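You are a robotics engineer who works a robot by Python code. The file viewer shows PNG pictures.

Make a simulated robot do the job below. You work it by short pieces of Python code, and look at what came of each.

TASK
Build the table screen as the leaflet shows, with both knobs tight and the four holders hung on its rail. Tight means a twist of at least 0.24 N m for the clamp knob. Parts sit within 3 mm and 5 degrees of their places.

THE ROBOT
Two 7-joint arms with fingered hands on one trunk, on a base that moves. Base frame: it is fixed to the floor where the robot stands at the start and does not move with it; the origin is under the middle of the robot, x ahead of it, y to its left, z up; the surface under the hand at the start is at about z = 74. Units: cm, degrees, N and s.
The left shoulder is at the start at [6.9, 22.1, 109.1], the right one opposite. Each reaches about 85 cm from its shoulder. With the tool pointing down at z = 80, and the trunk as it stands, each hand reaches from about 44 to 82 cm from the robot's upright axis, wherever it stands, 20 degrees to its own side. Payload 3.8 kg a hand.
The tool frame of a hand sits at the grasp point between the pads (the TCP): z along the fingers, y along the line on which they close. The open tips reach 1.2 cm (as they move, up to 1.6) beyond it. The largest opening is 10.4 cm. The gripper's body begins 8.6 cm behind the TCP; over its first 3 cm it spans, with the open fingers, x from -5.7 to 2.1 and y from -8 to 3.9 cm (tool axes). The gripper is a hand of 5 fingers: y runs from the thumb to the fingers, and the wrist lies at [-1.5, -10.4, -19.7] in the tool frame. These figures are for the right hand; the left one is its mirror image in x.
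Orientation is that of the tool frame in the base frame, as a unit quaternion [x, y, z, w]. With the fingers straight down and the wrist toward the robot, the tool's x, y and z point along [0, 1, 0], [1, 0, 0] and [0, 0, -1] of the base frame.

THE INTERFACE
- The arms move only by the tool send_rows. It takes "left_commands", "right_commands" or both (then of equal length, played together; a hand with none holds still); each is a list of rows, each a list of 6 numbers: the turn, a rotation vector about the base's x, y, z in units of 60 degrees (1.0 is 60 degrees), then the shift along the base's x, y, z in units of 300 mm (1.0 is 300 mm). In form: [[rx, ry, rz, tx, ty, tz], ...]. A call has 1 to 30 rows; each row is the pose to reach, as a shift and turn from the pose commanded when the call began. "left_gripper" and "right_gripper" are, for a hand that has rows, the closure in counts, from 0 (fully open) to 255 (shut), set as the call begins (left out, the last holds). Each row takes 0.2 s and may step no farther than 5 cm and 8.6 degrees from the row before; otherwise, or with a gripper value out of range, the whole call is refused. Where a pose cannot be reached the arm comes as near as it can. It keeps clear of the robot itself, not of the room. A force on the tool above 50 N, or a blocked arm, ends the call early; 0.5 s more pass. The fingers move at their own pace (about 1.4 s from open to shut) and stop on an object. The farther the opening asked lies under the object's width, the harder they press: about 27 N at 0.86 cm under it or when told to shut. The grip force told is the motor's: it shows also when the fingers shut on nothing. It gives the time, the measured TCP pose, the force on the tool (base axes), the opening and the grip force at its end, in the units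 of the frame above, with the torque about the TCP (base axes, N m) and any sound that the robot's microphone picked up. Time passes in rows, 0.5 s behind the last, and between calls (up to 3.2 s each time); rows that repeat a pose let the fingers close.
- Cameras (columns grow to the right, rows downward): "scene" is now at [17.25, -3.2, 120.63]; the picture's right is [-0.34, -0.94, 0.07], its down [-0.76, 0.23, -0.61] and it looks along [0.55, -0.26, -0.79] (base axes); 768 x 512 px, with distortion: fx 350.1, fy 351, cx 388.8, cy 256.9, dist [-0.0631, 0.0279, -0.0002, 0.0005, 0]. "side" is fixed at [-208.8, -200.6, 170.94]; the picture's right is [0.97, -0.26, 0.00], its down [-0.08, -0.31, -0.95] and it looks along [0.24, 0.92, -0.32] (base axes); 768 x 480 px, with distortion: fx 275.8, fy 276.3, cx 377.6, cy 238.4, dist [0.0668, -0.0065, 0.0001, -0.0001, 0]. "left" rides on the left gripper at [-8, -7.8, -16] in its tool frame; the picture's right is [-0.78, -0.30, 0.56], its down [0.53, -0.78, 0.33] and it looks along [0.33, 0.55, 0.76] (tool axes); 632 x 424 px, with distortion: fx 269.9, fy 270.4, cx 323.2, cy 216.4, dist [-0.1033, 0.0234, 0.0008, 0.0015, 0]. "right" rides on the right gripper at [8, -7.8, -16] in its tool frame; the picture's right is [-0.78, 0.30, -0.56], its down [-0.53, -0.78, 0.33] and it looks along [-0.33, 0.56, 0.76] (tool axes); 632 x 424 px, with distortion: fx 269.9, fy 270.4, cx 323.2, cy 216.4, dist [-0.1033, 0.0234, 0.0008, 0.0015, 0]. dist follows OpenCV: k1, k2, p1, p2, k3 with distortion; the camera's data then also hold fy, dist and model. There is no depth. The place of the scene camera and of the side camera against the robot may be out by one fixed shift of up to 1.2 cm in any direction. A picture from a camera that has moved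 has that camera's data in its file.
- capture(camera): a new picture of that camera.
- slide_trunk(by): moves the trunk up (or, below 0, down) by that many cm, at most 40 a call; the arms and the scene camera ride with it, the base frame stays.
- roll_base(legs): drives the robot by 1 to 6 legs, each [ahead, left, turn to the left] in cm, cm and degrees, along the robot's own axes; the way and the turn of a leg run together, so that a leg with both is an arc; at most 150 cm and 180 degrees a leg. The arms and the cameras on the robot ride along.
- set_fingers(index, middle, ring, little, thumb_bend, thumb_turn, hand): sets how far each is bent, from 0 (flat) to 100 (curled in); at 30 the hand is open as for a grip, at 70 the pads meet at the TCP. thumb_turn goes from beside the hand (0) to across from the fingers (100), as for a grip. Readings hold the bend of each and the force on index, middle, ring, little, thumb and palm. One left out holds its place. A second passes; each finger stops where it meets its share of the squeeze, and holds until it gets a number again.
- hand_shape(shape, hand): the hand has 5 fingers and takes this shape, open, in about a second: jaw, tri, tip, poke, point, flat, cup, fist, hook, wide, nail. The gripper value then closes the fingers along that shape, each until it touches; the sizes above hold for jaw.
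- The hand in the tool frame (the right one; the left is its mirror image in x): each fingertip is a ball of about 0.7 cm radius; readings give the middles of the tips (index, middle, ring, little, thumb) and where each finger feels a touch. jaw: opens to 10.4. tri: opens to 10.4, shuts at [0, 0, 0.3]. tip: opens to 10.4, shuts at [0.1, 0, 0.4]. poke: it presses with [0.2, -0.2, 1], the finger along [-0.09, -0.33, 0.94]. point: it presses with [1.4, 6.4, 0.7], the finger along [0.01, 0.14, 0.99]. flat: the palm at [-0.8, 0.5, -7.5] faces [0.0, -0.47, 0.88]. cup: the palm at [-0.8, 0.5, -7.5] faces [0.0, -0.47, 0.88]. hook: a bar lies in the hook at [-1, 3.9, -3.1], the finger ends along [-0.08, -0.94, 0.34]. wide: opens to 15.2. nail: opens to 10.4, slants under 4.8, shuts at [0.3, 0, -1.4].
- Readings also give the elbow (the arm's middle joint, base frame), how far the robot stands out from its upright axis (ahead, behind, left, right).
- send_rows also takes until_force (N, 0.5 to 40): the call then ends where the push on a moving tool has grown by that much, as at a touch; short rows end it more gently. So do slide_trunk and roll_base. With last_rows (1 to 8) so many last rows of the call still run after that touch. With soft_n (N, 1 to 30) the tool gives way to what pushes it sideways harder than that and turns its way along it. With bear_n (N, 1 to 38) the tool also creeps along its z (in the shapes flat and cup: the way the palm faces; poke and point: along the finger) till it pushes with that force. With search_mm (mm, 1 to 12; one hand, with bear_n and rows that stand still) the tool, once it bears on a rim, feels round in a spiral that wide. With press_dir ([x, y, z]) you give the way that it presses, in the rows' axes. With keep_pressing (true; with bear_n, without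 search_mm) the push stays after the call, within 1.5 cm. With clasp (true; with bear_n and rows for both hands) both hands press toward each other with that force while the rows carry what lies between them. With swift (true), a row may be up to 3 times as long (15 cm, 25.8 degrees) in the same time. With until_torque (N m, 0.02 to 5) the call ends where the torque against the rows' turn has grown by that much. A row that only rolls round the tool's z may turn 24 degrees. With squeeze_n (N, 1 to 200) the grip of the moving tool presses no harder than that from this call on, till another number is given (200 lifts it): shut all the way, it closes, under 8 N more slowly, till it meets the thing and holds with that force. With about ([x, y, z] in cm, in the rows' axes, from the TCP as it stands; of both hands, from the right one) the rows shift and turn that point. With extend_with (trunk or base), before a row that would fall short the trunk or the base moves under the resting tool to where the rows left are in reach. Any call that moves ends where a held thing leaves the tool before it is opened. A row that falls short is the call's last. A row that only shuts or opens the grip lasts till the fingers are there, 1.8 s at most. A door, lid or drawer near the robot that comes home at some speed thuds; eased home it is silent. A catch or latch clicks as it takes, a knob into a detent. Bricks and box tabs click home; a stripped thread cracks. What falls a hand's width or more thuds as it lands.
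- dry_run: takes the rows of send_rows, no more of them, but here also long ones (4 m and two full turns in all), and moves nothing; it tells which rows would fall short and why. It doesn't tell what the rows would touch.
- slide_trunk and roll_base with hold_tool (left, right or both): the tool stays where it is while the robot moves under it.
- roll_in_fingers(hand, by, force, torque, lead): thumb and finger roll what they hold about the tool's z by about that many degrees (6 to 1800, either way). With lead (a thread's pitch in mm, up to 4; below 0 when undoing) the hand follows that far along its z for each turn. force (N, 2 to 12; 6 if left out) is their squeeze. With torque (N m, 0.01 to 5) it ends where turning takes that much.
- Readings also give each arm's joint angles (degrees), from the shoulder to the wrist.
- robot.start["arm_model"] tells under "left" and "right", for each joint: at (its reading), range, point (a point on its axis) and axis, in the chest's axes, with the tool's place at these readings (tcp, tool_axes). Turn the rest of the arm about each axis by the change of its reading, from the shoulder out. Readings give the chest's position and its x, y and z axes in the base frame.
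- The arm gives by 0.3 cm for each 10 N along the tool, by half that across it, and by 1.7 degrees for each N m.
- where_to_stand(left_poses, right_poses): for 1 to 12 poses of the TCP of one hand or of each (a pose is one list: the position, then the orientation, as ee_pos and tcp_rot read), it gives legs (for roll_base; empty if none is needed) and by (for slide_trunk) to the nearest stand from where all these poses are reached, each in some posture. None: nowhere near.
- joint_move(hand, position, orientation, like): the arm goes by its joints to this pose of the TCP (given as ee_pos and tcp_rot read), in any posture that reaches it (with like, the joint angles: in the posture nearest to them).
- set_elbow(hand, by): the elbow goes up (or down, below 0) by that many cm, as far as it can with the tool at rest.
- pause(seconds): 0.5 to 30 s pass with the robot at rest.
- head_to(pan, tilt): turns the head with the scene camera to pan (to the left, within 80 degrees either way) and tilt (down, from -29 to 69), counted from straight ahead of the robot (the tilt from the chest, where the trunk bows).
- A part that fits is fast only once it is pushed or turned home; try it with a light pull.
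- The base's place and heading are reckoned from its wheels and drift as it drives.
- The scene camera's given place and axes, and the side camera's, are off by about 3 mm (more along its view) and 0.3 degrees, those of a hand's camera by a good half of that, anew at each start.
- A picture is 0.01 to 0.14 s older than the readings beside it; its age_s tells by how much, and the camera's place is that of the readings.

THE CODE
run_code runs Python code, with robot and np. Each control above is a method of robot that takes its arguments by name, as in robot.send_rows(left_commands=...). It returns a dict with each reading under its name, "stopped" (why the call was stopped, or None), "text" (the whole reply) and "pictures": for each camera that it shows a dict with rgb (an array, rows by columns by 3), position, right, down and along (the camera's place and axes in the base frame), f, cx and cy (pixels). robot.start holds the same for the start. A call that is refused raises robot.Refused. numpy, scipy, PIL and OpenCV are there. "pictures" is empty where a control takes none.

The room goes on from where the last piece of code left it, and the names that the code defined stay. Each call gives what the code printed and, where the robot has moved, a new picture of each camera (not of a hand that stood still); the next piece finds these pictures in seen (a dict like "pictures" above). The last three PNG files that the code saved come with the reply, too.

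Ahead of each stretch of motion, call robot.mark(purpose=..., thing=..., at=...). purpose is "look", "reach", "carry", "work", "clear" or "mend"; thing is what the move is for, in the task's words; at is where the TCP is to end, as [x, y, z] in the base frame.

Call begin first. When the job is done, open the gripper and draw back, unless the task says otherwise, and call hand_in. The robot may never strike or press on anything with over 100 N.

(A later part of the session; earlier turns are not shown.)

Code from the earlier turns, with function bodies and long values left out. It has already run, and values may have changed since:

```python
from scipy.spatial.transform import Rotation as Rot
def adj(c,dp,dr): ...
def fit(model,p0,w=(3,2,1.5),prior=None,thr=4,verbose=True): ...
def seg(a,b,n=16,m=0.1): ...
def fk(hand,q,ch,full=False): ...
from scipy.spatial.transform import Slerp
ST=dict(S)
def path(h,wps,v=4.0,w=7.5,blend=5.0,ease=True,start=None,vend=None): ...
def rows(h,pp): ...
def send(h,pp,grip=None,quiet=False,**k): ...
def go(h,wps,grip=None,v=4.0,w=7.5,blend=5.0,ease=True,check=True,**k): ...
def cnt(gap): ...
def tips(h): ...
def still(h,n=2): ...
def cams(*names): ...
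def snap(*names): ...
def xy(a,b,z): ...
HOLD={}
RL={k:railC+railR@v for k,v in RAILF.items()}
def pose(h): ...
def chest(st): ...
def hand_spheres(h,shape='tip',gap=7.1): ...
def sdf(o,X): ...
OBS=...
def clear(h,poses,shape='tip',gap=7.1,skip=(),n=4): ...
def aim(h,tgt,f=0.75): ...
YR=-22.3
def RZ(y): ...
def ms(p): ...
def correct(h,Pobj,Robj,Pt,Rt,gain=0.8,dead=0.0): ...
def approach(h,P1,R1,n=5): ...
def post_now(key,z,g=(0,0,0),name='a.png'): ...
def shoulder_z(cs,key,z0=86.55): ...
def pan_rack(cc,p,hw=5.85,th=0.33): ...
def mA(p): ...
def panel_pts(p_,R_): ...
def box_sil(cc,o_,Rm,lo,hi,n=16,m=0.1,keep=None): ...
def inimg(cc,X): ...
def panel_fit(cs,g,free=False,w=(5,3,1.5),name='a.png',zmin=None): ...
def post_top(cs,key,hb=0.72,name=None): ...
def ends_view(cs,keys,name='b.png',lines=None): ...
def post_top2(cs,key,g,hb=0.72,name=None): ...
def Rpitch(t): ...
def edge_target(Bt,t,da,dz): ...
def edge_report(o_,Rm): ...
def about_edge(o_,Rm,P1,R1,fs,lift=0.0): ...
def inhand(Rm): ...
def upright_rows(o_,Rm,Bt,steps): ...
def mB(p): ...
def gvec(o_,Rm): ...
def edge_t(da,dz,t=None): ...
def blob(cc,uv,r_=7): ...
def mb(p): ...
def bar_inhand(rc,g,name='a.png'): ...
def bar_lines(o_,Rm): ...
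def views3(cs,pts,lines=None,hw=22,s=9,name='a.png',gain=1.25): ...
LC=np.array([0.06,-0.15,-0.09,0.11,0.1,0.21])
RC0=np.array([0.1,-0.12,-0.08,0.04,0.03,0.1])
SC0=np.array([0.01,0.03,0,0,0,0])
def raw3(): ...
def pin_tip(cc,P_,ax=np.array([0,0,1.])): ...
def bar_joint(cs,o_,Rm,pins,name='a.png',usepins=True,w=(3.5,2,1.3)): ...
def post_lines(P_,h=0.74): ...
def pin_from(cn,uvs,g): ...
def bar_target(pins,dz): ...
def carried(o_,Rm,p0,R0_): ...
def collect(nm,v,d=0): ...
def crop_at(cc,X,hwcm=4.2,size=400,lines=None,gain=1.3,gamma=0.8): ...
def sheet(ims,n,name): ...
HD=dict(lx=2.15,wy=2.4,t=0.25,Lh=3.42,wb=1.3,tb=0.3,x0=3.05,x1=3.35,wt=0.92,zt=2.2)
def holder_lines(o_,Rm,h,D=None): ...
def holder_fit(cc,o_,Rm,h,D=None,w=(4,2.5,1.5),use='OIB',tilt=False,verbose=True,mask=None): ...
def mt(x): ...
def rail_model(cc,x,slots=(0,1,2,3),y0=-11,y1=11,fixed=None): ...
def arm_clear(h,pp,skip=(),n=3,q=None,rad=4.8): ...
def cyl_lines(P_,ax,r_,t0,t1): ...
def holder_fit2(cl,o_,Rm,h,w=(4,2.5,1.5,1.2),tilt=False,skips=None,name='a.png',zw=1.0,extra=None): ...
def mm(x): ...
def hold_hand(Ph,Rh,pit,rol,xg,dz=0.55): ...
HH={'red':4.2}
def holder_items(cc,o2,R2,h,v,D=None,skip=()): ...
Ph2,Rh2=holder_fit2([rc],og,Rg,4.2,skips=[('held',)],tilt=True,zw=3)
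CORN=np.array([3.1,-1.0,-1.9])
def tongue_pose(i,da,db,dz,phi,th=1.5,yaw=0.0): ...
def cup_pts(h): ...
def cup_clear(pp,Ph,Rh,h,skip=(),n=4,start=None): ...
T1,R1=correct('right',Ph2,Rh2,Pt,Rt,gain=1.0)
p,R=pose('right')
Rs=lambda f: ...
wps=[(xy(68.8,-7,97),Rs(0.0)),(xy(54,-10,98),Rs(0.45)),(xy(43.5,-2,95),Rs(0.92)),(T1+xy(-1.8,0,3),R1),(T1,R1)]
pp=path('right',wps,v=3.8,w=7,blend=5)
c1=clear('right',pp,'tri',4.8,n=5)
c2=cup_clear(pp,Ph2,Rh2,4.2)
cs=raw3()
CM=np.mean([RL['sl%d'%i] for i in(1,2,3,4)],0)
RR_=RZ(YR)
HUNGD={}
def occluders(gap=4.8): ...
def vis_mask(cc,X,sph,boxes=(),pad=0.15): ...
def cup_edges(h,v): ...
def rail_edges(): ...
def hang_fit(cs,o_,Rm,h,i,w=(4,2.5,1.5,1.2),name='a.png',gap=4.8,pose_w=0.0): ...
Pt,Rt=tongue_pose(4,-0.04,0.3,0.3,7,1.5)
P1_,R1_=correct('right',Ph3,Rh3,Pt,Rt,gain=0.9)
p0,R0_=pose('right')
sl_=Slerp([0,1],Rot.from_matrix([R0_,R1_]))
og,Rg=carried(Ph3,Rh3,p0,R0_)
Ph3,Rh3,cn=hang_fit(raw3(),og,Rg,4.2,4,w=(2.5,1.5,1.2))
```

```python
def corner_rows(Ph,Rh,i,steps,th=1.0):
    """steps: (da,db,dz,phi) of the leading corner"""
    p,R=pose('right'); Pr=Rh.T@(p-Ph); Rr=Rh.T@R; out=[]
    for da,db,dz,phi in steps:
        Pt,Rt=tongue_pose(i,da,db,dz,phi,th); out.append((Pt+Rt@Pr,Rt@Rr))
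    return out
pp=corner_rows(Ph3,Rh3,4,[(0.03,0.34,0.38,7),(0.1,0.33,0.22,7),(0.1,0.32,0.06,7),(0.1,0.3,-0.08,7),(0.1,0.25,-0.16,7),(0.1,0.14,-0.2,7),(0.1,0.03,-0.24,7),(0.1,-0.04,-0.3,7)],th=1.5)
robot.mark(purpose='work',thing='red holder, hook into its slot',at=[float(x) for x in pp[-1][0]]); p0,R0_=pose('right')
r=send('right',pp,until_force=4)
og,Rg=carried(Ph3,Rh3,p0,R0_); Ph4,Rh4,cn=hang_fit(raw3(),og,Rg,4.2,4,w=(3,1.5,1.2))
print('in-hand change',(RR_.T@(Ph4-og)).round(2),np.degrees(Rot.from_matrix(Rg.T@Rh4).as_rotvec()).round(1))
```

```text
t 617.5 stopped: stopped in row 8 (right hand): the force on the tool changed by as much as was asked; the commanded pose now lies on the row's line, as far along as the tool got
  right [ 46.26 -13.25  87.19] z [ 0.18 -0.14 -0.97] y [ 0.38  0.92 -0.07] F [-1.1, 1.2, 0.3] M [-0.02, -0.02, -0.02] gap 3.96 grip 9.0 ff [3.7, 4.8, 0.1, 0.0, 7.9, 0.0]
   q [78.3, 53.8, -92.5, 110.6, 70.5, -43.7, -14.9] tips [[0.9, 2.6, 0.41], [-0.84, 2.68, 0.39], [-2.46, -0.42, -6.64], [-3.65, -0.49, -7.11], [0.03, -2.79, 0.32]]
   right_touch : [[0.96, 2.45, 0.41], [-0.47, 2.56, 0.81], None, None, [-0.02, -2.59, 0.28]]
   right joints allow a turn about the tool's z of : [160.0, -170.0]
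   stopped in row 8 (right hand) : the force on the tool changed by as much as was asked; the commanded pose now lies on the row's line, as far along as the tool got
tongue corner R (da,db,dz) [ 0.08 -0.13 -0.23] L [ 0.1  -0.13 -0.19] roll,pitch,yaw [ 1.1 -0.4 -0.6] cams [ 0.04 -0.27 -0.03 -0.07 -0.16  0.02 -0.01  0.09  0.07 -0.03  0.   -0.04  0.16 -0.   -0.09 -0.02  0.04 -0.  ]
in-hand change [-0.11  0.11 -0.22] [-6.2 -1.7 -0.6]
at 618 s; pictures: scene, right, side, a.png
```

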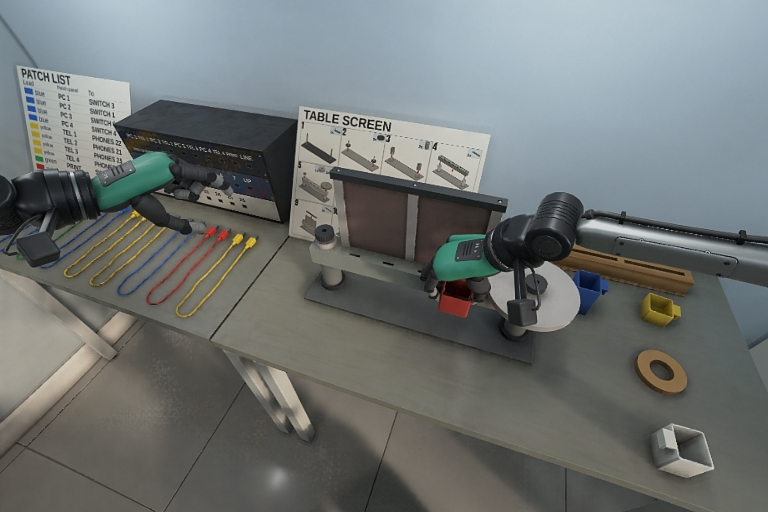

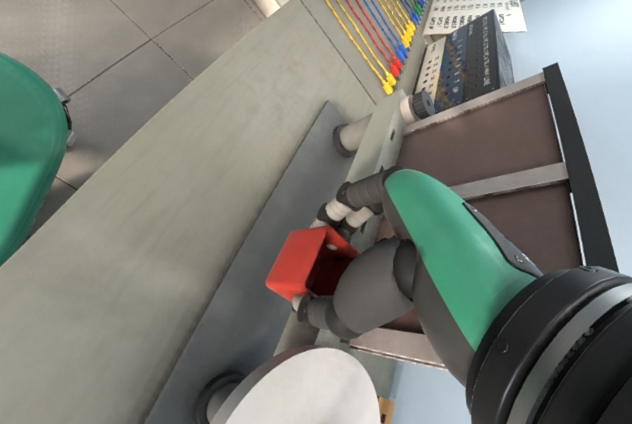

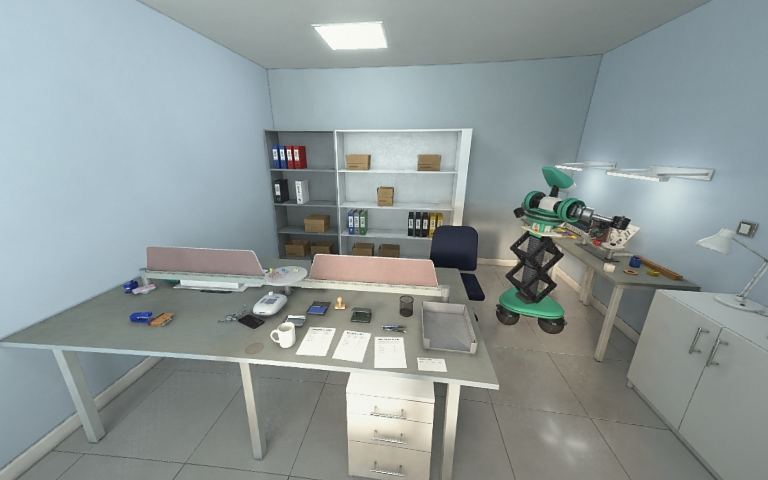

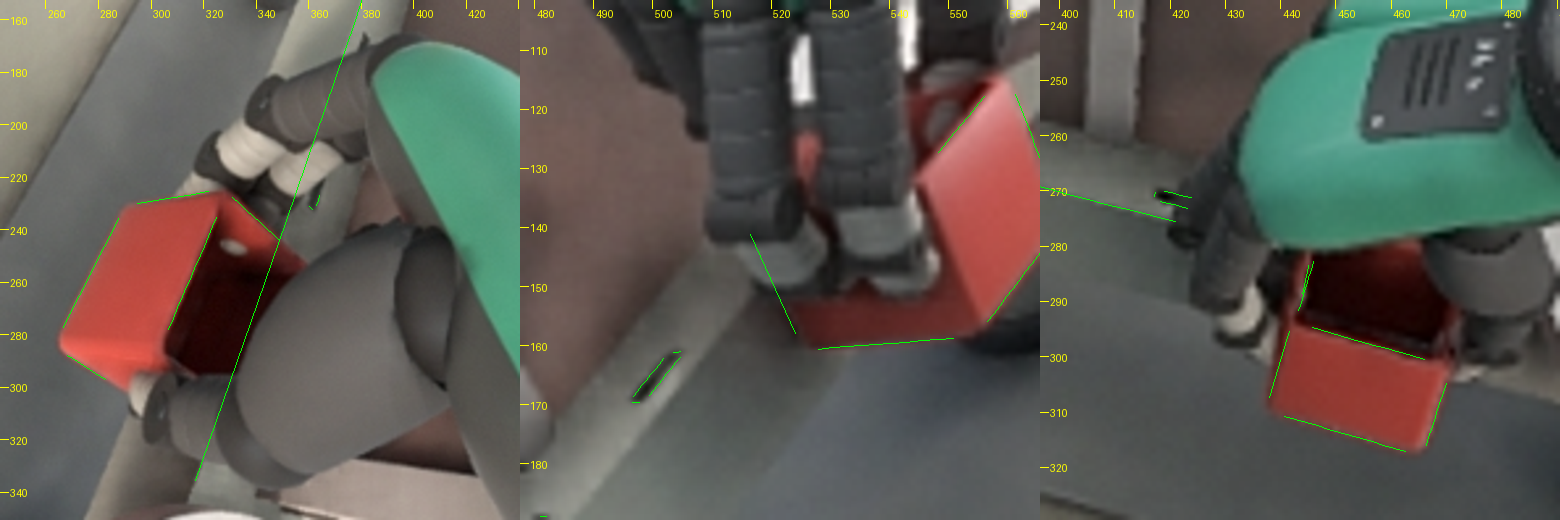

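```python
p0,R0_=pose('right'); d=xy(-0.02,0.06,0)
r=send('right',[(p0+d*min(1,z/0.15)+[0,0,-z],R0_) for z in(0.05,0.15,0.27,0.4,0.53,0.66)],until_force=3,squeeze_n=6)
og,Rg=carried(Ph4,Rh4,p0,R0_); Ph5,Rh5,cn=hang_fit(raw3(),og,Rg,4.2,4,w=(3,1.5,1.2),gap=4.2)
print('in-hand change',(RR_.T@(Ph5-og)).round(2),np.degrees(Rot.from_matrix(Rg.T@Rh5).as_rotvec()).round(1))
```

```text
t 619.1 stopped: None
  right [ 46.21 -13.16  86.53] z [ 0.18 -0.14 -0.97] y [ 0.38  0.92 -0.07] F [-0.4, 0.3, 0.2] M [0.05, -0.02, 0.01] gap 3.81 grip 6.0 ff [2.5, 3.2, 0.0, 0.1, 5.8, 0.0]
   q [77.6, 53.5, -92.7, 110.1, 69.7, -43.1, -14.7] tips [[0.9, 2.6, 0.41], [-0.99, 2.73, 0.37], [-2.46, -0.42, -6.64], [-3.65, -0.49, -7.11], [0.03, -2.79, 0.32]]
   right_touch : [[0.85, 2.42, 0.51], [-0.7, 2.36, 0.83], None, None, [0.0, -2.58, 0.27]]
   right joints allow a turn about the tool's z of : [120.0, -170.0]
tongue corner R (da,db,dz) [ 0.07  0.   -0.89] L [ 0.07  0.   -0.85] roll,pitch,yaw [ 0.9 -0.3 -0.1] cams [ 0.14 -0.15  0.2   0.06  0.02 -0.15 -0.01  0.11  0.07 -0.03 -0.03 -0.03  0.12 -0.03 -0.09 -0.02  0.01  0.02]
in-hand change [0.06 0.05 0.01] [-0.1  0.   0.5]
at 619 s; pictures: scene, right, side, a.png
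```

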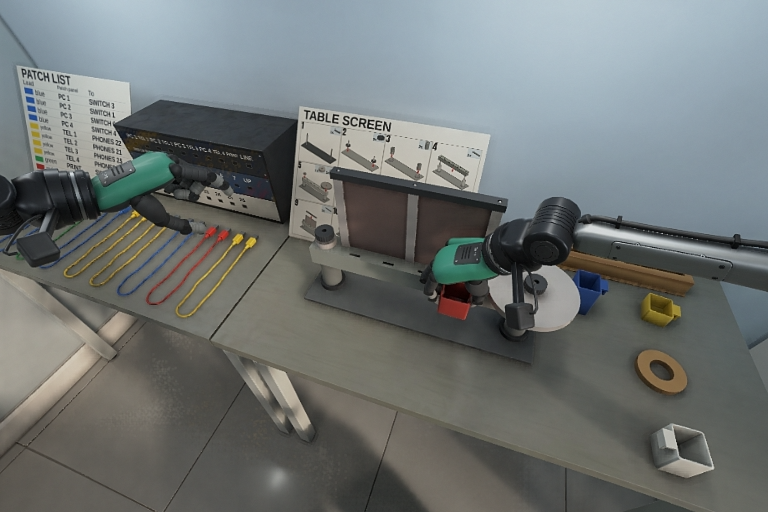

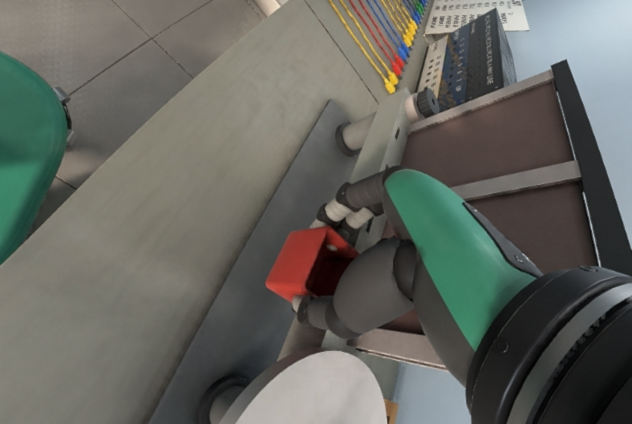

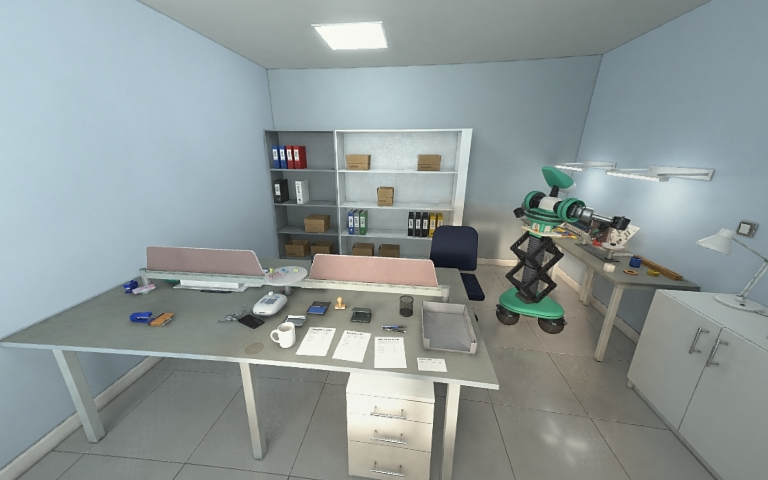

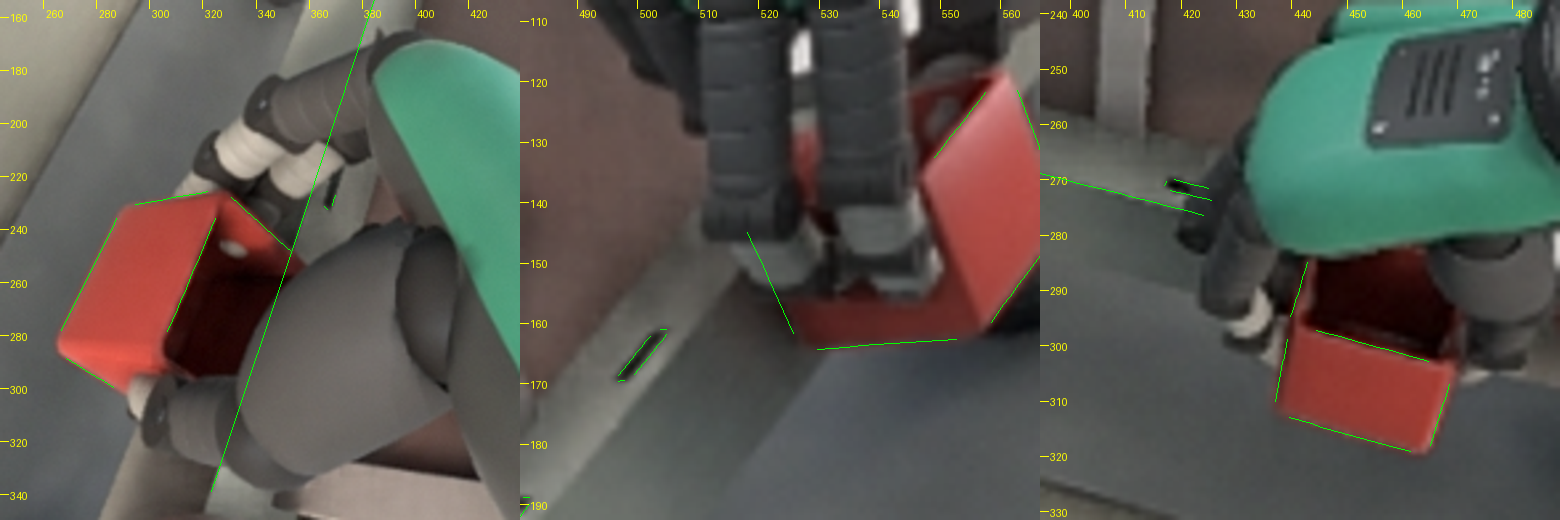

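```python
p0,R0_=pose('right')
robot.mark(purpose='work',thing='red holder, hook into its slot',at=[float(x) for x in p0+[0,0,-0.75]])
r=send('right',[(p0+[0,0,-z],R0_) for z in(0.15,0.35,0.52,0.66,0.78,0.9,1.0)],until_force=3)
og,Rg=carried(Ph5,Rh5,p0,R0_); Ph6,Rh6,cn=hang_fit(raw3(),og,Rg,4.2,4,w=(3,1.5,1.2),gap=4.2)
print('in-hand change',(RR_.T@(Ph6-og)).round(2),np.degrees(Rot.from_matrix(Rg.T@Rh6).as_rotvec()).round(1))
print({k:v for k,v in ST.items() if k.startswith('right') and ('bend' in k or 'finger' in k)})
```

```text
t 620.9 stopped: stopped in row 7 (right hand): the force on the tool changed by as much as was asked; the commanded pose now lies on the row's line, as far along as the tool got
  right [ 46.35 -13.29  85.7 ] z [ 0.18 -0.14 -0.97] y [ 0.38  0.92 -0.07] F [-2.6, 0.7, 0.3] M [0.0, 0.02, 0.04] gap 3.8 grip 5.9 ff [2.4, 3.1, 0.0, 0.1, 6.0, 0.0]
   q [76.8, 53.0, -92.9, 109.3, 69.2, -42.5, -14.9] tips [[0.9, 2.6, 0.41], [-0.99, 2.73, 0.37], [-2.46, -0.42, -6.64], [-3.65, -0.49, -7.11], [0.02, -2.91, 0.3]]
   right_touch : [[0.95, 2.34, 0.42], [-0.7, 2.44, 0.78], None, None, [0.0, -2.55, 0.32]]
   right joints allow a turn about the tool's z of : [120.0, -170.0]
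   stopped in row 7 (right hand) : the force on the tool changed by as much as was asked; the commanded pose now lies on the row's line, as far along as the tool got
tongue corner R (da,db,dz) [-0.23 -0.01 -1.14] L [-0.24 -0.01 -1.1 ] roll,pitch,yaw [ 1.3 -1.2  0.2] cams [ 0.17  0.4   0.22 -0.62  0.19 -0.76 -0.19 -0.22  0.03 -0.22  0.06 -0.04  0.01 -0.04 -0.02  0.01 -0.02 -0.02]
in-hand change [-0.52  0.03  0.52] [ 0.3 -0.9  0.3]
{'right_finger_gap': 3.8, 'right_bend': [55.0, 55.0, 100.0, 100.0, 55.0, 100.0], 'right_finger forces': [2.4, 3.1, 0.0, 0.1, 6.0, 0.0], 'right_fingertips': [[0.9, 2.6, 0.41], [-0.99, 2.73, 0.37], [-2.46, -0.42, -6.64], [-3.65, -0.49, -7.11], [0.02, -2.91, 0.3]]}
at 621 s; pictures: scene, right, side, a.png
```

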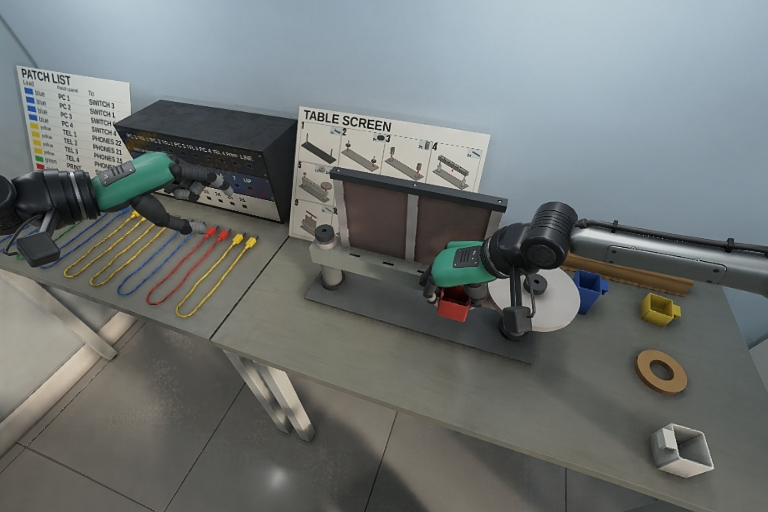

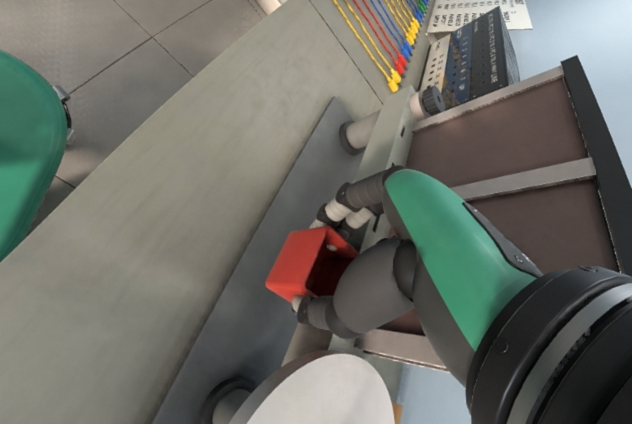

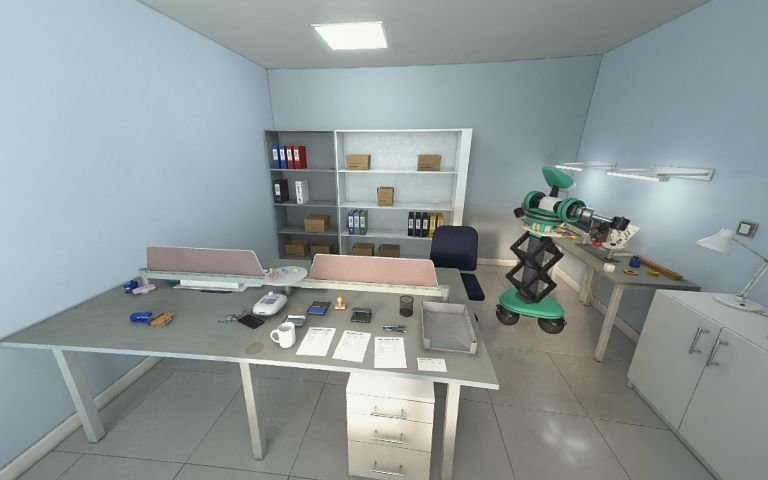

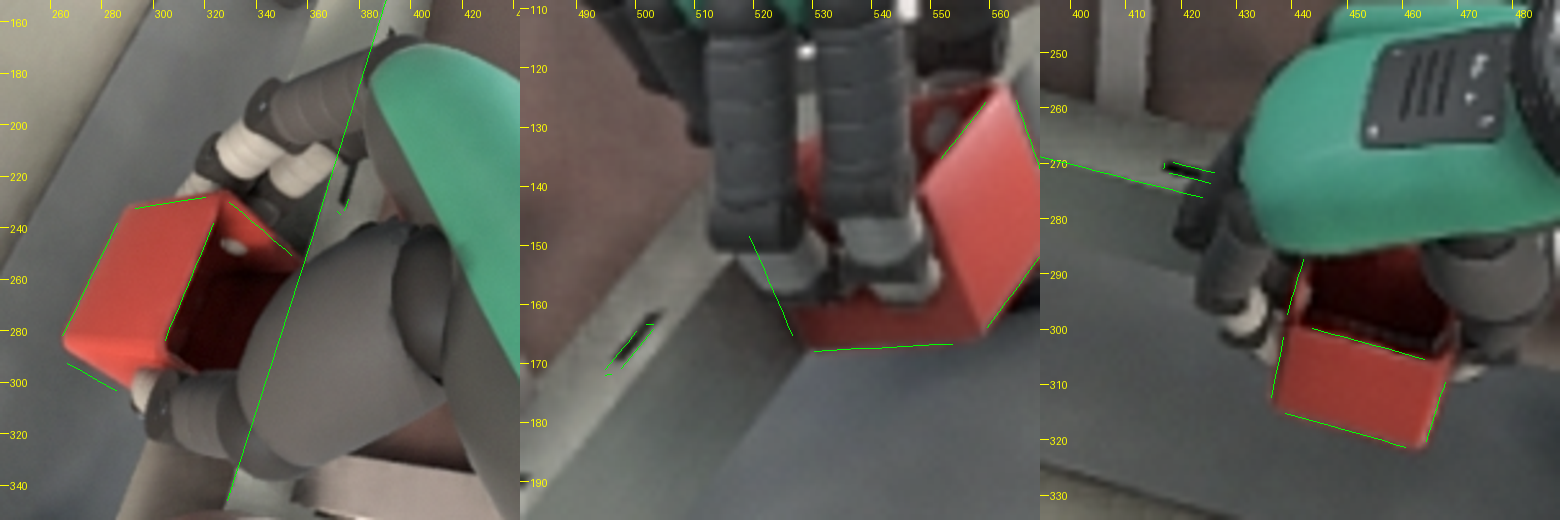

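```python
RC0=RC0+np.array([0.12,-0.2,0.08,-0.04,-0.04,-0.09]); LC=LC+np.array([0,0.08,0.06,-0.03,0,-0.03]); SC0=SC0+np.array([0.11,-0.02,-0.07,-0.03,0.01,0.02])
cs=raw3()
for dz in(-1.6,-1.3):
    Pt,Rt=tongue_pose(4,0.07,0,dz,0.5,-0.3); Ph6,Rh6,cn=hang_fit(cs,Pt,Rt,4.2,4,w=(2.5,1.5,1.2),gap=4.2,name='a.png' if dz==-1.6 else None)
```

```text
tongue corner R (da,db,dz) [ 0.06 -0.01 -1.58] L [ 0.07 -0.01 -1.56] roll,pitch,yaw [ 0.7 -0.5 -0.3] cams [-0.05 -0.06 -0.01 -0.02 -0.05  0.01 -0.    0.03  0.01 -0.    0.02 -0.01  0.02 -0.02 -0.03  0.03  0.   -0.03]
tongue corner R (da,db,dz) [ 0.05 -0.   -1.57] L [ 0.06 -0.   -1.55] roll,pitch,yaw [ 0.6 -0.5 -0.3] cams [-0.05 -0.06 -0.01 -0.02 -0.05  0.02 -0.    0.03  0.01 -0.01  0.02 -0.01  0.02 -0.03 -0.03  0.03  0.   -0.02]
at 621 s; pictures: a.png
```

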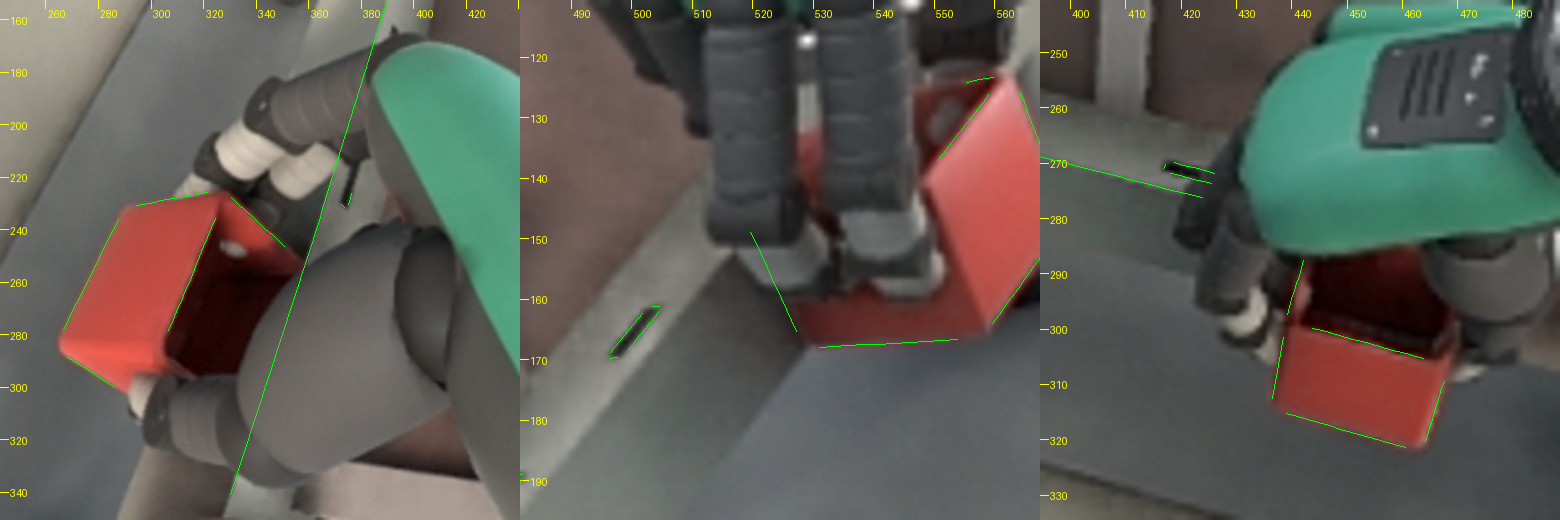

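```python
def hung_box(i,h):
    Pt,Rt=tongue_pose(i,0.06,0,-1.6,0,0); return ('box',Pt+[0,0,-h/2],np.array([2.22,2.47,h/2]),Rt)
HUNGD[4]=hung_box(4,4.2); OBS['h4']=HUNGD[4]
Ph,Rh=HOLD['white']['c']+[-0.3,0,0],RZ(HOLD['white']['yaw'])
G,RG=hold_hand(Ph,Rh,-8,-13,-0.5,0.6); H0=G+[0,0,4.3]
p,R=pose('right'); sl_=Slerp([0,1],Rot.from_matrix([R,RG])); Rs=lambda f:sl_(f).as_matrix()
wps=[(p+xy(-2.5,0,5),R),(xy(41,-9,92),Rs(0.4)),(H0+[0,0,4],Rs(0.95)),(H0,RG)]
pp=path('right',wps,v=4,w=8,blend=4)
print(len(pp),robot.dry_run(right_commands=rows('right',pp+[(G,RG)]))['text'])
print(clear('right',pp[1:],'tri',6.6,n=5)); q_=arm_clear('right',pp+[(G,RG)],rad=4.2)
Pt,Rt=tongue_pose(3,0.06,0,-1.6,0,0)
for pit in(-5,-8,-12): print(pit,clear('right',[hold_hand(Pt,Rt,pit,-13,-0.5,0.6)],'tri',4.7,skip=('rail',),n=3))
```

```text
16 every row is in reach
right fingertips at the last pose, as now bent (base frame): [[20.5, -44.6, 78.2], [20.9, -42.9, 78.6], [22.8, -43.6, 86.2], [23.2, -42.7, 86.9], [25.8, -45.7, 79.3]]
[('h4', (2.2, 19)), ('white', (2.3, 9)), ('tray', (3.0, 40)), ('panB', (3.7, 33)), ('white_hook', (3.8, 19))]
q [  70.   91. -100.  101.  106.  -78. -165.] elbow [  2. -51. 119.] ikerr 0.03 forearm [('topbar', 6.9), ('P3', 7.7), ('panB', 8.6)]
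-5 [('h4', (0.1, 41)), ('P2', (0.8, 33)), ('panA', (1.1, 33))]
-8 [('h4', (0.1, 41)), ('P2', (0.8, 33)), ('panA', (1.1, 33))]
-12 [('h4', (0.2, 40)), ('P2', (1.0, 33)), ('panA', (1.1, 33))]
at 621 s; pictures: scene, side
```

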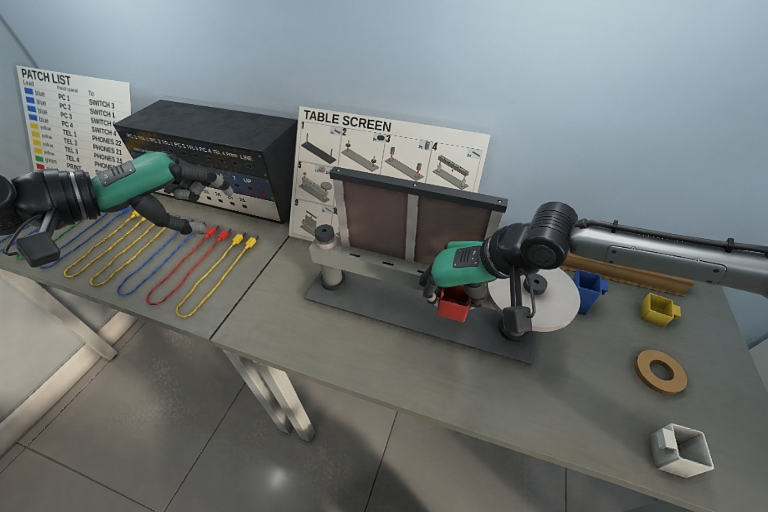

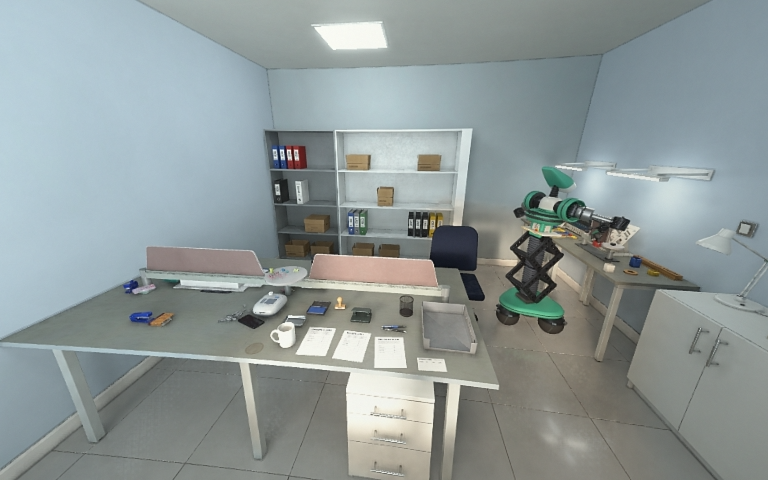

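```python
G,RG=hold_hand(Ph,Rh,-8,-15,-0.55,0.6); H0=G+[0,0,4.3]
sl_=Slerp([0,1],Rot.from_matrix([R,RG])); Rs=lambda f:sl_(f).as_matrix()
robot.mark(purpose='clear',thing='red holder',at=[float(x) for x in p+xy(-1.5,0,3.2)])
b_=xy(-0.12,0,0)
r=send('right',[(p+b_,R),(p+b_,R),(p+b_+[0,0,0.1],R),(p+xy(-0.5,0,1.0),R),(p+xy(-1.4,0,3.0),R)],grip=cnt(6.6))
assert r['stopped'] is None
robot.mark(purpose='reach',thing='white holder',at=[float(x) for x in H0])
wps=[(p+xy(-3,-1,6),Rs(0.05)),(xy(41,-10,92),Rs(0.4)),(H0+[0,0,4],Rs(0.95)),(H0,RG)]
r=go('right',wps,v=4,w=8,blend=4)
rc,lc,sc=raw3()
Ph,Rh=holder_fit2([cams('right')[0]],Ph,Rh,5.85,zw=3)
```

```text
t 622.4 stopped: None
  right [ 44.87 -12.73  88.63] z [ 0.18 -0.14 -0.97] y [ 0.38  0.92 -0.07] F [0.6, -0.2, -0.1] M [0.01, 0.0, 0.02] gap 6.65 grip 0.1 ff [0.1, 0.0, 0.0, 0.0, 0.1, 0.1]
   q [78.7, 55.1, -91.2, 114.7, 69.0, -45.9, -11.7] tips [[0.89, 3.99, 0.47], [-0.83, 3.98, 0.33], [-2.51, -0.61, -5.68], [-3.53, -0.8, -6.11], [-0.1, -4.15, 0.28]]
   right joints allow a turn about the tool's z of : [110.0, -170.0]
t 625.9 stopped: None
  right [ 23.06 -44.79  83.6 ] z [ 0.21  0.19 -0.96] y [-0.93  0.34 -0.14] F [-0.3, 0.7, 0.0] M [0.01, 0.0, 0.01] gap 6.66 grip 0.1 ff [0.0, 0.0, 0.1, 0.1, 0.0, 0.0]
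   q [66.9, 96.0, -90.1, 105.6, 108.9, -84.5, -165.6] tips [[0.89, 3.99, 0.47], [-0.83, 3.98, 0.33], [-2.61, -0.7, -5.45], [-3.53, -0.8, -6.11], [-0.1, -4.15, 0.28]]
   right joints allow a turn about the tool's z of : [200.0, -10.0]
fit [0. 0. 0. 0. 0. 0.] n 3 med 0.0
centre [ 23.23 -44.09  79.84] [ 38.48 -31.66  79.84] yaw 69.88 up (own x,y) [0. 0.]
at 626 s; pictures: scene, right, side, a.png
```

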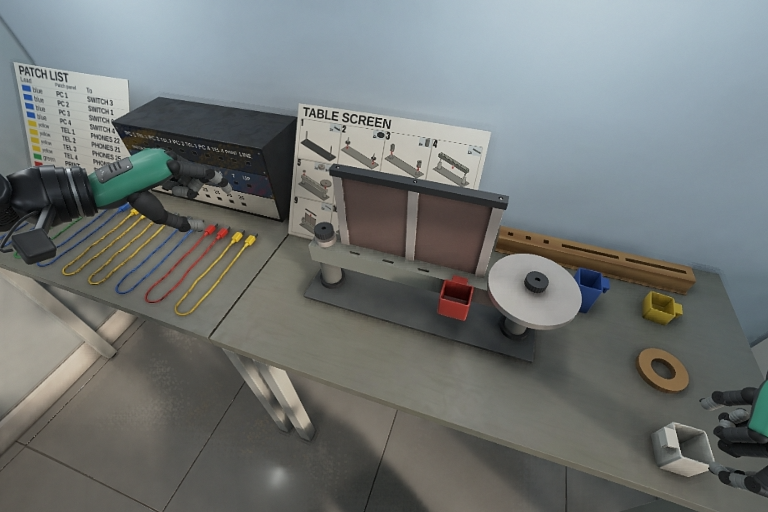

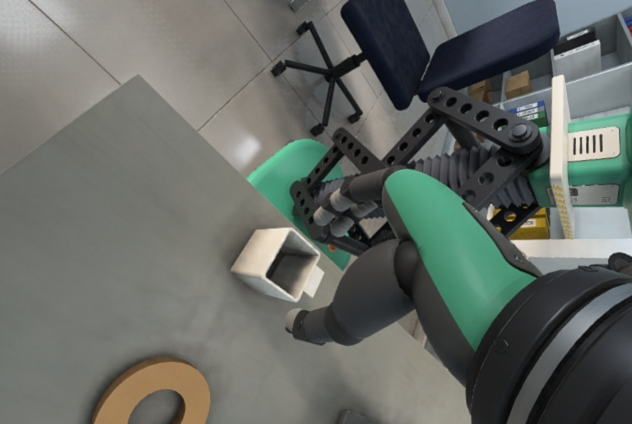

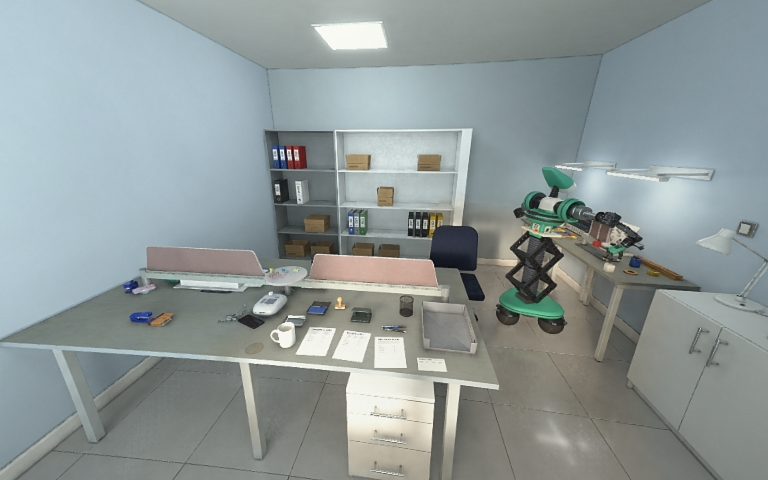

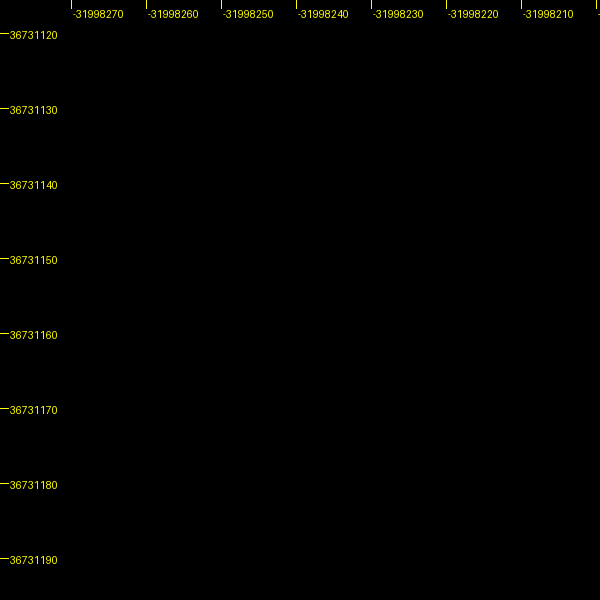

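```python
def table_fit(rc,Ph,yaw,h,name='a.png',w=(5,3,1.5,1.2),zt=74.0):
    v=RZ(yaw).T@(rc['position']-Ph)
    mm=lambda x:holder_items(rc,np.array([x[0],x[1],x[4]+x[3]]),RZ(x[2]),x[3],v)
    x=fit(mm,[Ph[0],Ph[1],yaw,h,zt],w=w,thr=2.5,prior=lambda x:[(x[4]-zt)*4])
    sheet([crop_at(rc,Ph+[0,0,-h/2],hwcm=3.3+h*0.25,size=600,lines=[it[1] for it in mm(x)],gain=1.0,gamma=0.9)],1,name)
    return np.array([x[0],x[1],x[4]+x[3]]),RZ(x[2]),x[3]
rc=snap('right')[0]; Ph,Rh,h_=table_fit(rc,Ph,69.9,5.85); print(Ph,h_)
```

```text
fit [ 23.02 -44.03  68.73   5.5   74.21] n 93 med 0.29
[ 23.02 -44.03  79.71] 5.5014090266525235
at 626 s; pictures: a.png
```

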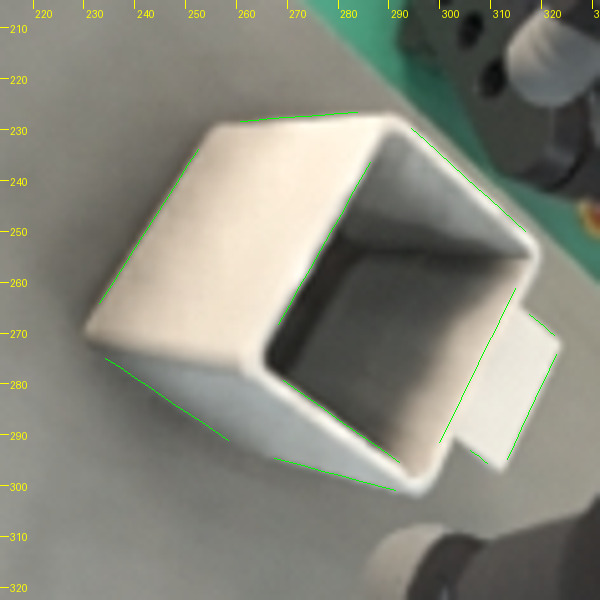

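```python
HH['white']=5.6; Rh=RZ(69.2)
G,RG=hold_hand(Ph,Rh,-8,-15,-0.55,0.6)
robot.mark(purpose='reach',thing='white holder',at=[float(x) for x in G])
r=send('right',approach('right',np.r_[aim('right',G,0.8),G[2]+0.1],RG,6),grip=cnt(6.0),until_force=3)
assert r['stopped'] is None
print('off',(pose('right')[0]-G)@Rh,'tips in holder',(tips('right')-Ph)@Rh)
rc=snap('right')[0]; Ph1,Rh1=holder_fit2([rc],Ph,Rh,5.6,skips=[('held',)],zw=5)
```

```text
t 628.2 stopped: None
  right [ 22.93 -44.55  79.16] z [ 0.22  0.19 -0.96] y [-0.93  0.35 -0.15] F [0.3, 0.4, 0.0] M [0.0, 0.02, 0.01] gap 5.98 grip 0.0 ff [0.0, 0.0, 0.0, 0.0, 0.0, 0.0]
   q [63.1, 92.0, -93.0, 101.8, 108.2, -77.5, -167.3] tips [[0.94, 3.69, 0.31], [-0.9, 3.78, 0.41], [-2.61, -0.7, -5.45], [-3.65, -0.81, -6.13], [0.06, -3.84, 0.26]]
   right joints allow a turn about the tool's z of : [200.0, -10.0]
off [ 0.11 -0.14  0.18] tips in holder [[-1.35  3.46 -1.63]
 [ 0.45  3.61 -1.27]
 [ 0.6   0.07  5.42]
 [ 1.43  0.1   6.36]
 [-0.5  -3.94 -0.26]]
fit [-0.04 -0.01 -0.07  0.   -0.02 -0.8 ] n 50 med 0.32
centre [ 22.98 -44.04  79.64] [ 38.23 -31.71  79.64] yaw 68.4 up (own x,y) [-0.02 -0.  ]
at 628 s; pictures: scene, right, side, a.png
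```

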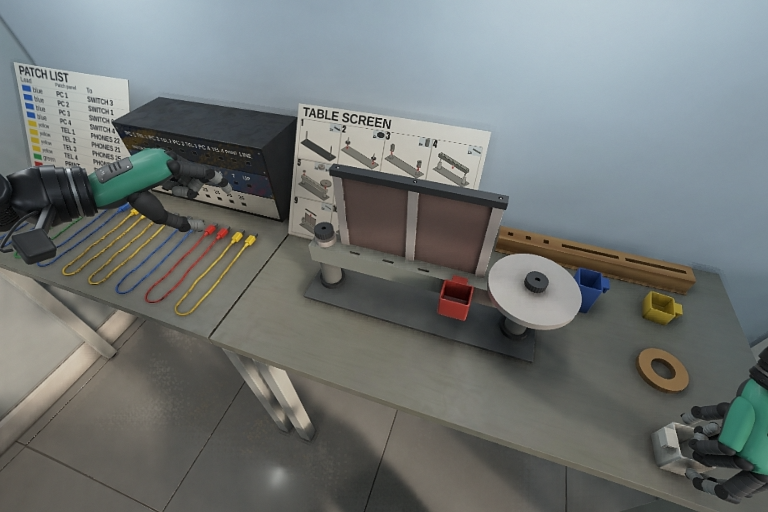

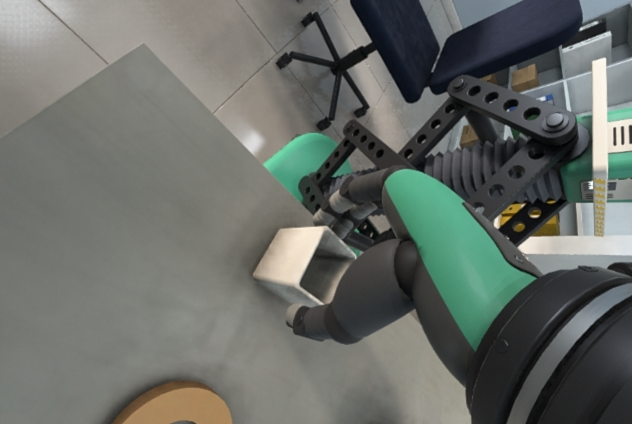

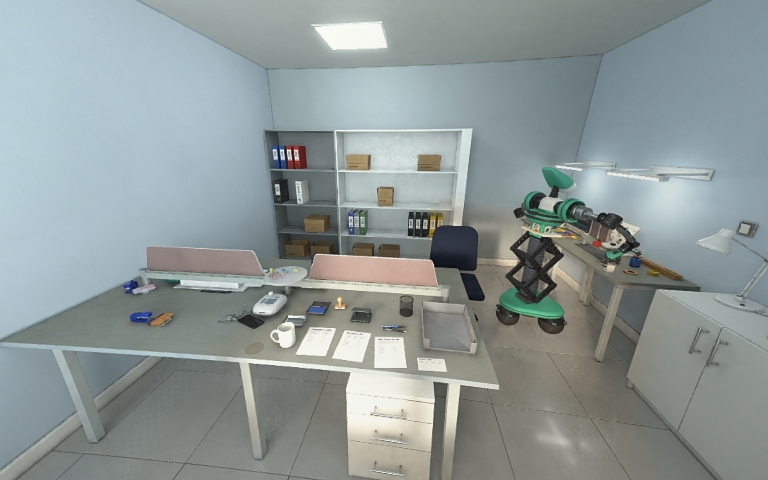

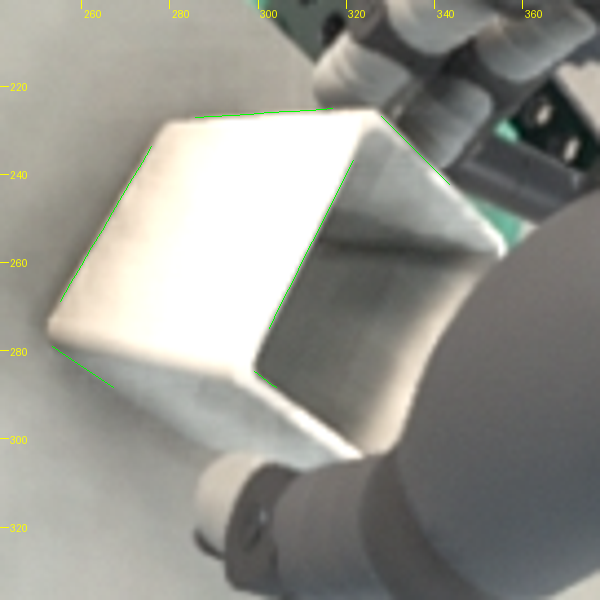

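```python
p,R=pose('right'); d=Rh@[-0.08,0.12,-0.28]
r=send('right',[(p+d,R)],quiet=True)
r=send('right',still('right',1),grip=255,squeeze_n=7)
print('tips in holder',(tips('right')-Ph1)@Rh1)
rc=snap('right')[0]; Ph1,Rh1=holder_fit2([rc],Ph1,Rh1,5.6,skips=[('held',)],zw=5,name=None)
```

```text
t 629.7 stopped: None
  right [ 22.65 -44.52  78.72] z [ 0.22  0.19 -0.96] y [-0.93  0.35 -0.15] F [0.5, -0.2, -0.4] M [0.0, 0.03, 0.01] gap 4.69 grip 6.9 ff [2.5, 2.1, 0.0, 0.0, 4.8, 0.0]
   q [62.7, 92.0, -93.3, 101.7, 108.1, -76.9, -167.5] tips [[0.85, 3.01, 0.4], [-0.89, 2.99, 0.44], [-2.48, -0.71, -5.74], [-3.62, -0.79, -6.29], [-0.07, -3.28, 0.27]]
   left_mean force : [-0.04, 0.06, 0.0]
   right_mean force : [-0.25, -0.14, 0.2]
   right_touch : [[0.87, 2.48, 0.46], [-0.82, 2.41, 0.5], None, None, [-0.03, -2.56, 0.17]]
   right joints allow a turn about the tool's z of : [200.0, -10.0]
tips in holder [[-1.33  3.   -1.96]
 [ 0.36  3.07 -1.55]
 [ 0.35  0.34  5.3 ]
 [ 1.31  0.4   6.13]
 [-0.37 -3.15 -0.68]]
fit [ 0.14  0.12 -0.03  0.   -0.02 -0.4 ] n 48 med 0.32
centre [ 23.12 -43.92  79.62] [ 38.31 -31.55  79.62] yaw 68.0 up (own x,y) [-0.04 -0.  ]
at 630 s; pictures: scene, right, side
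```

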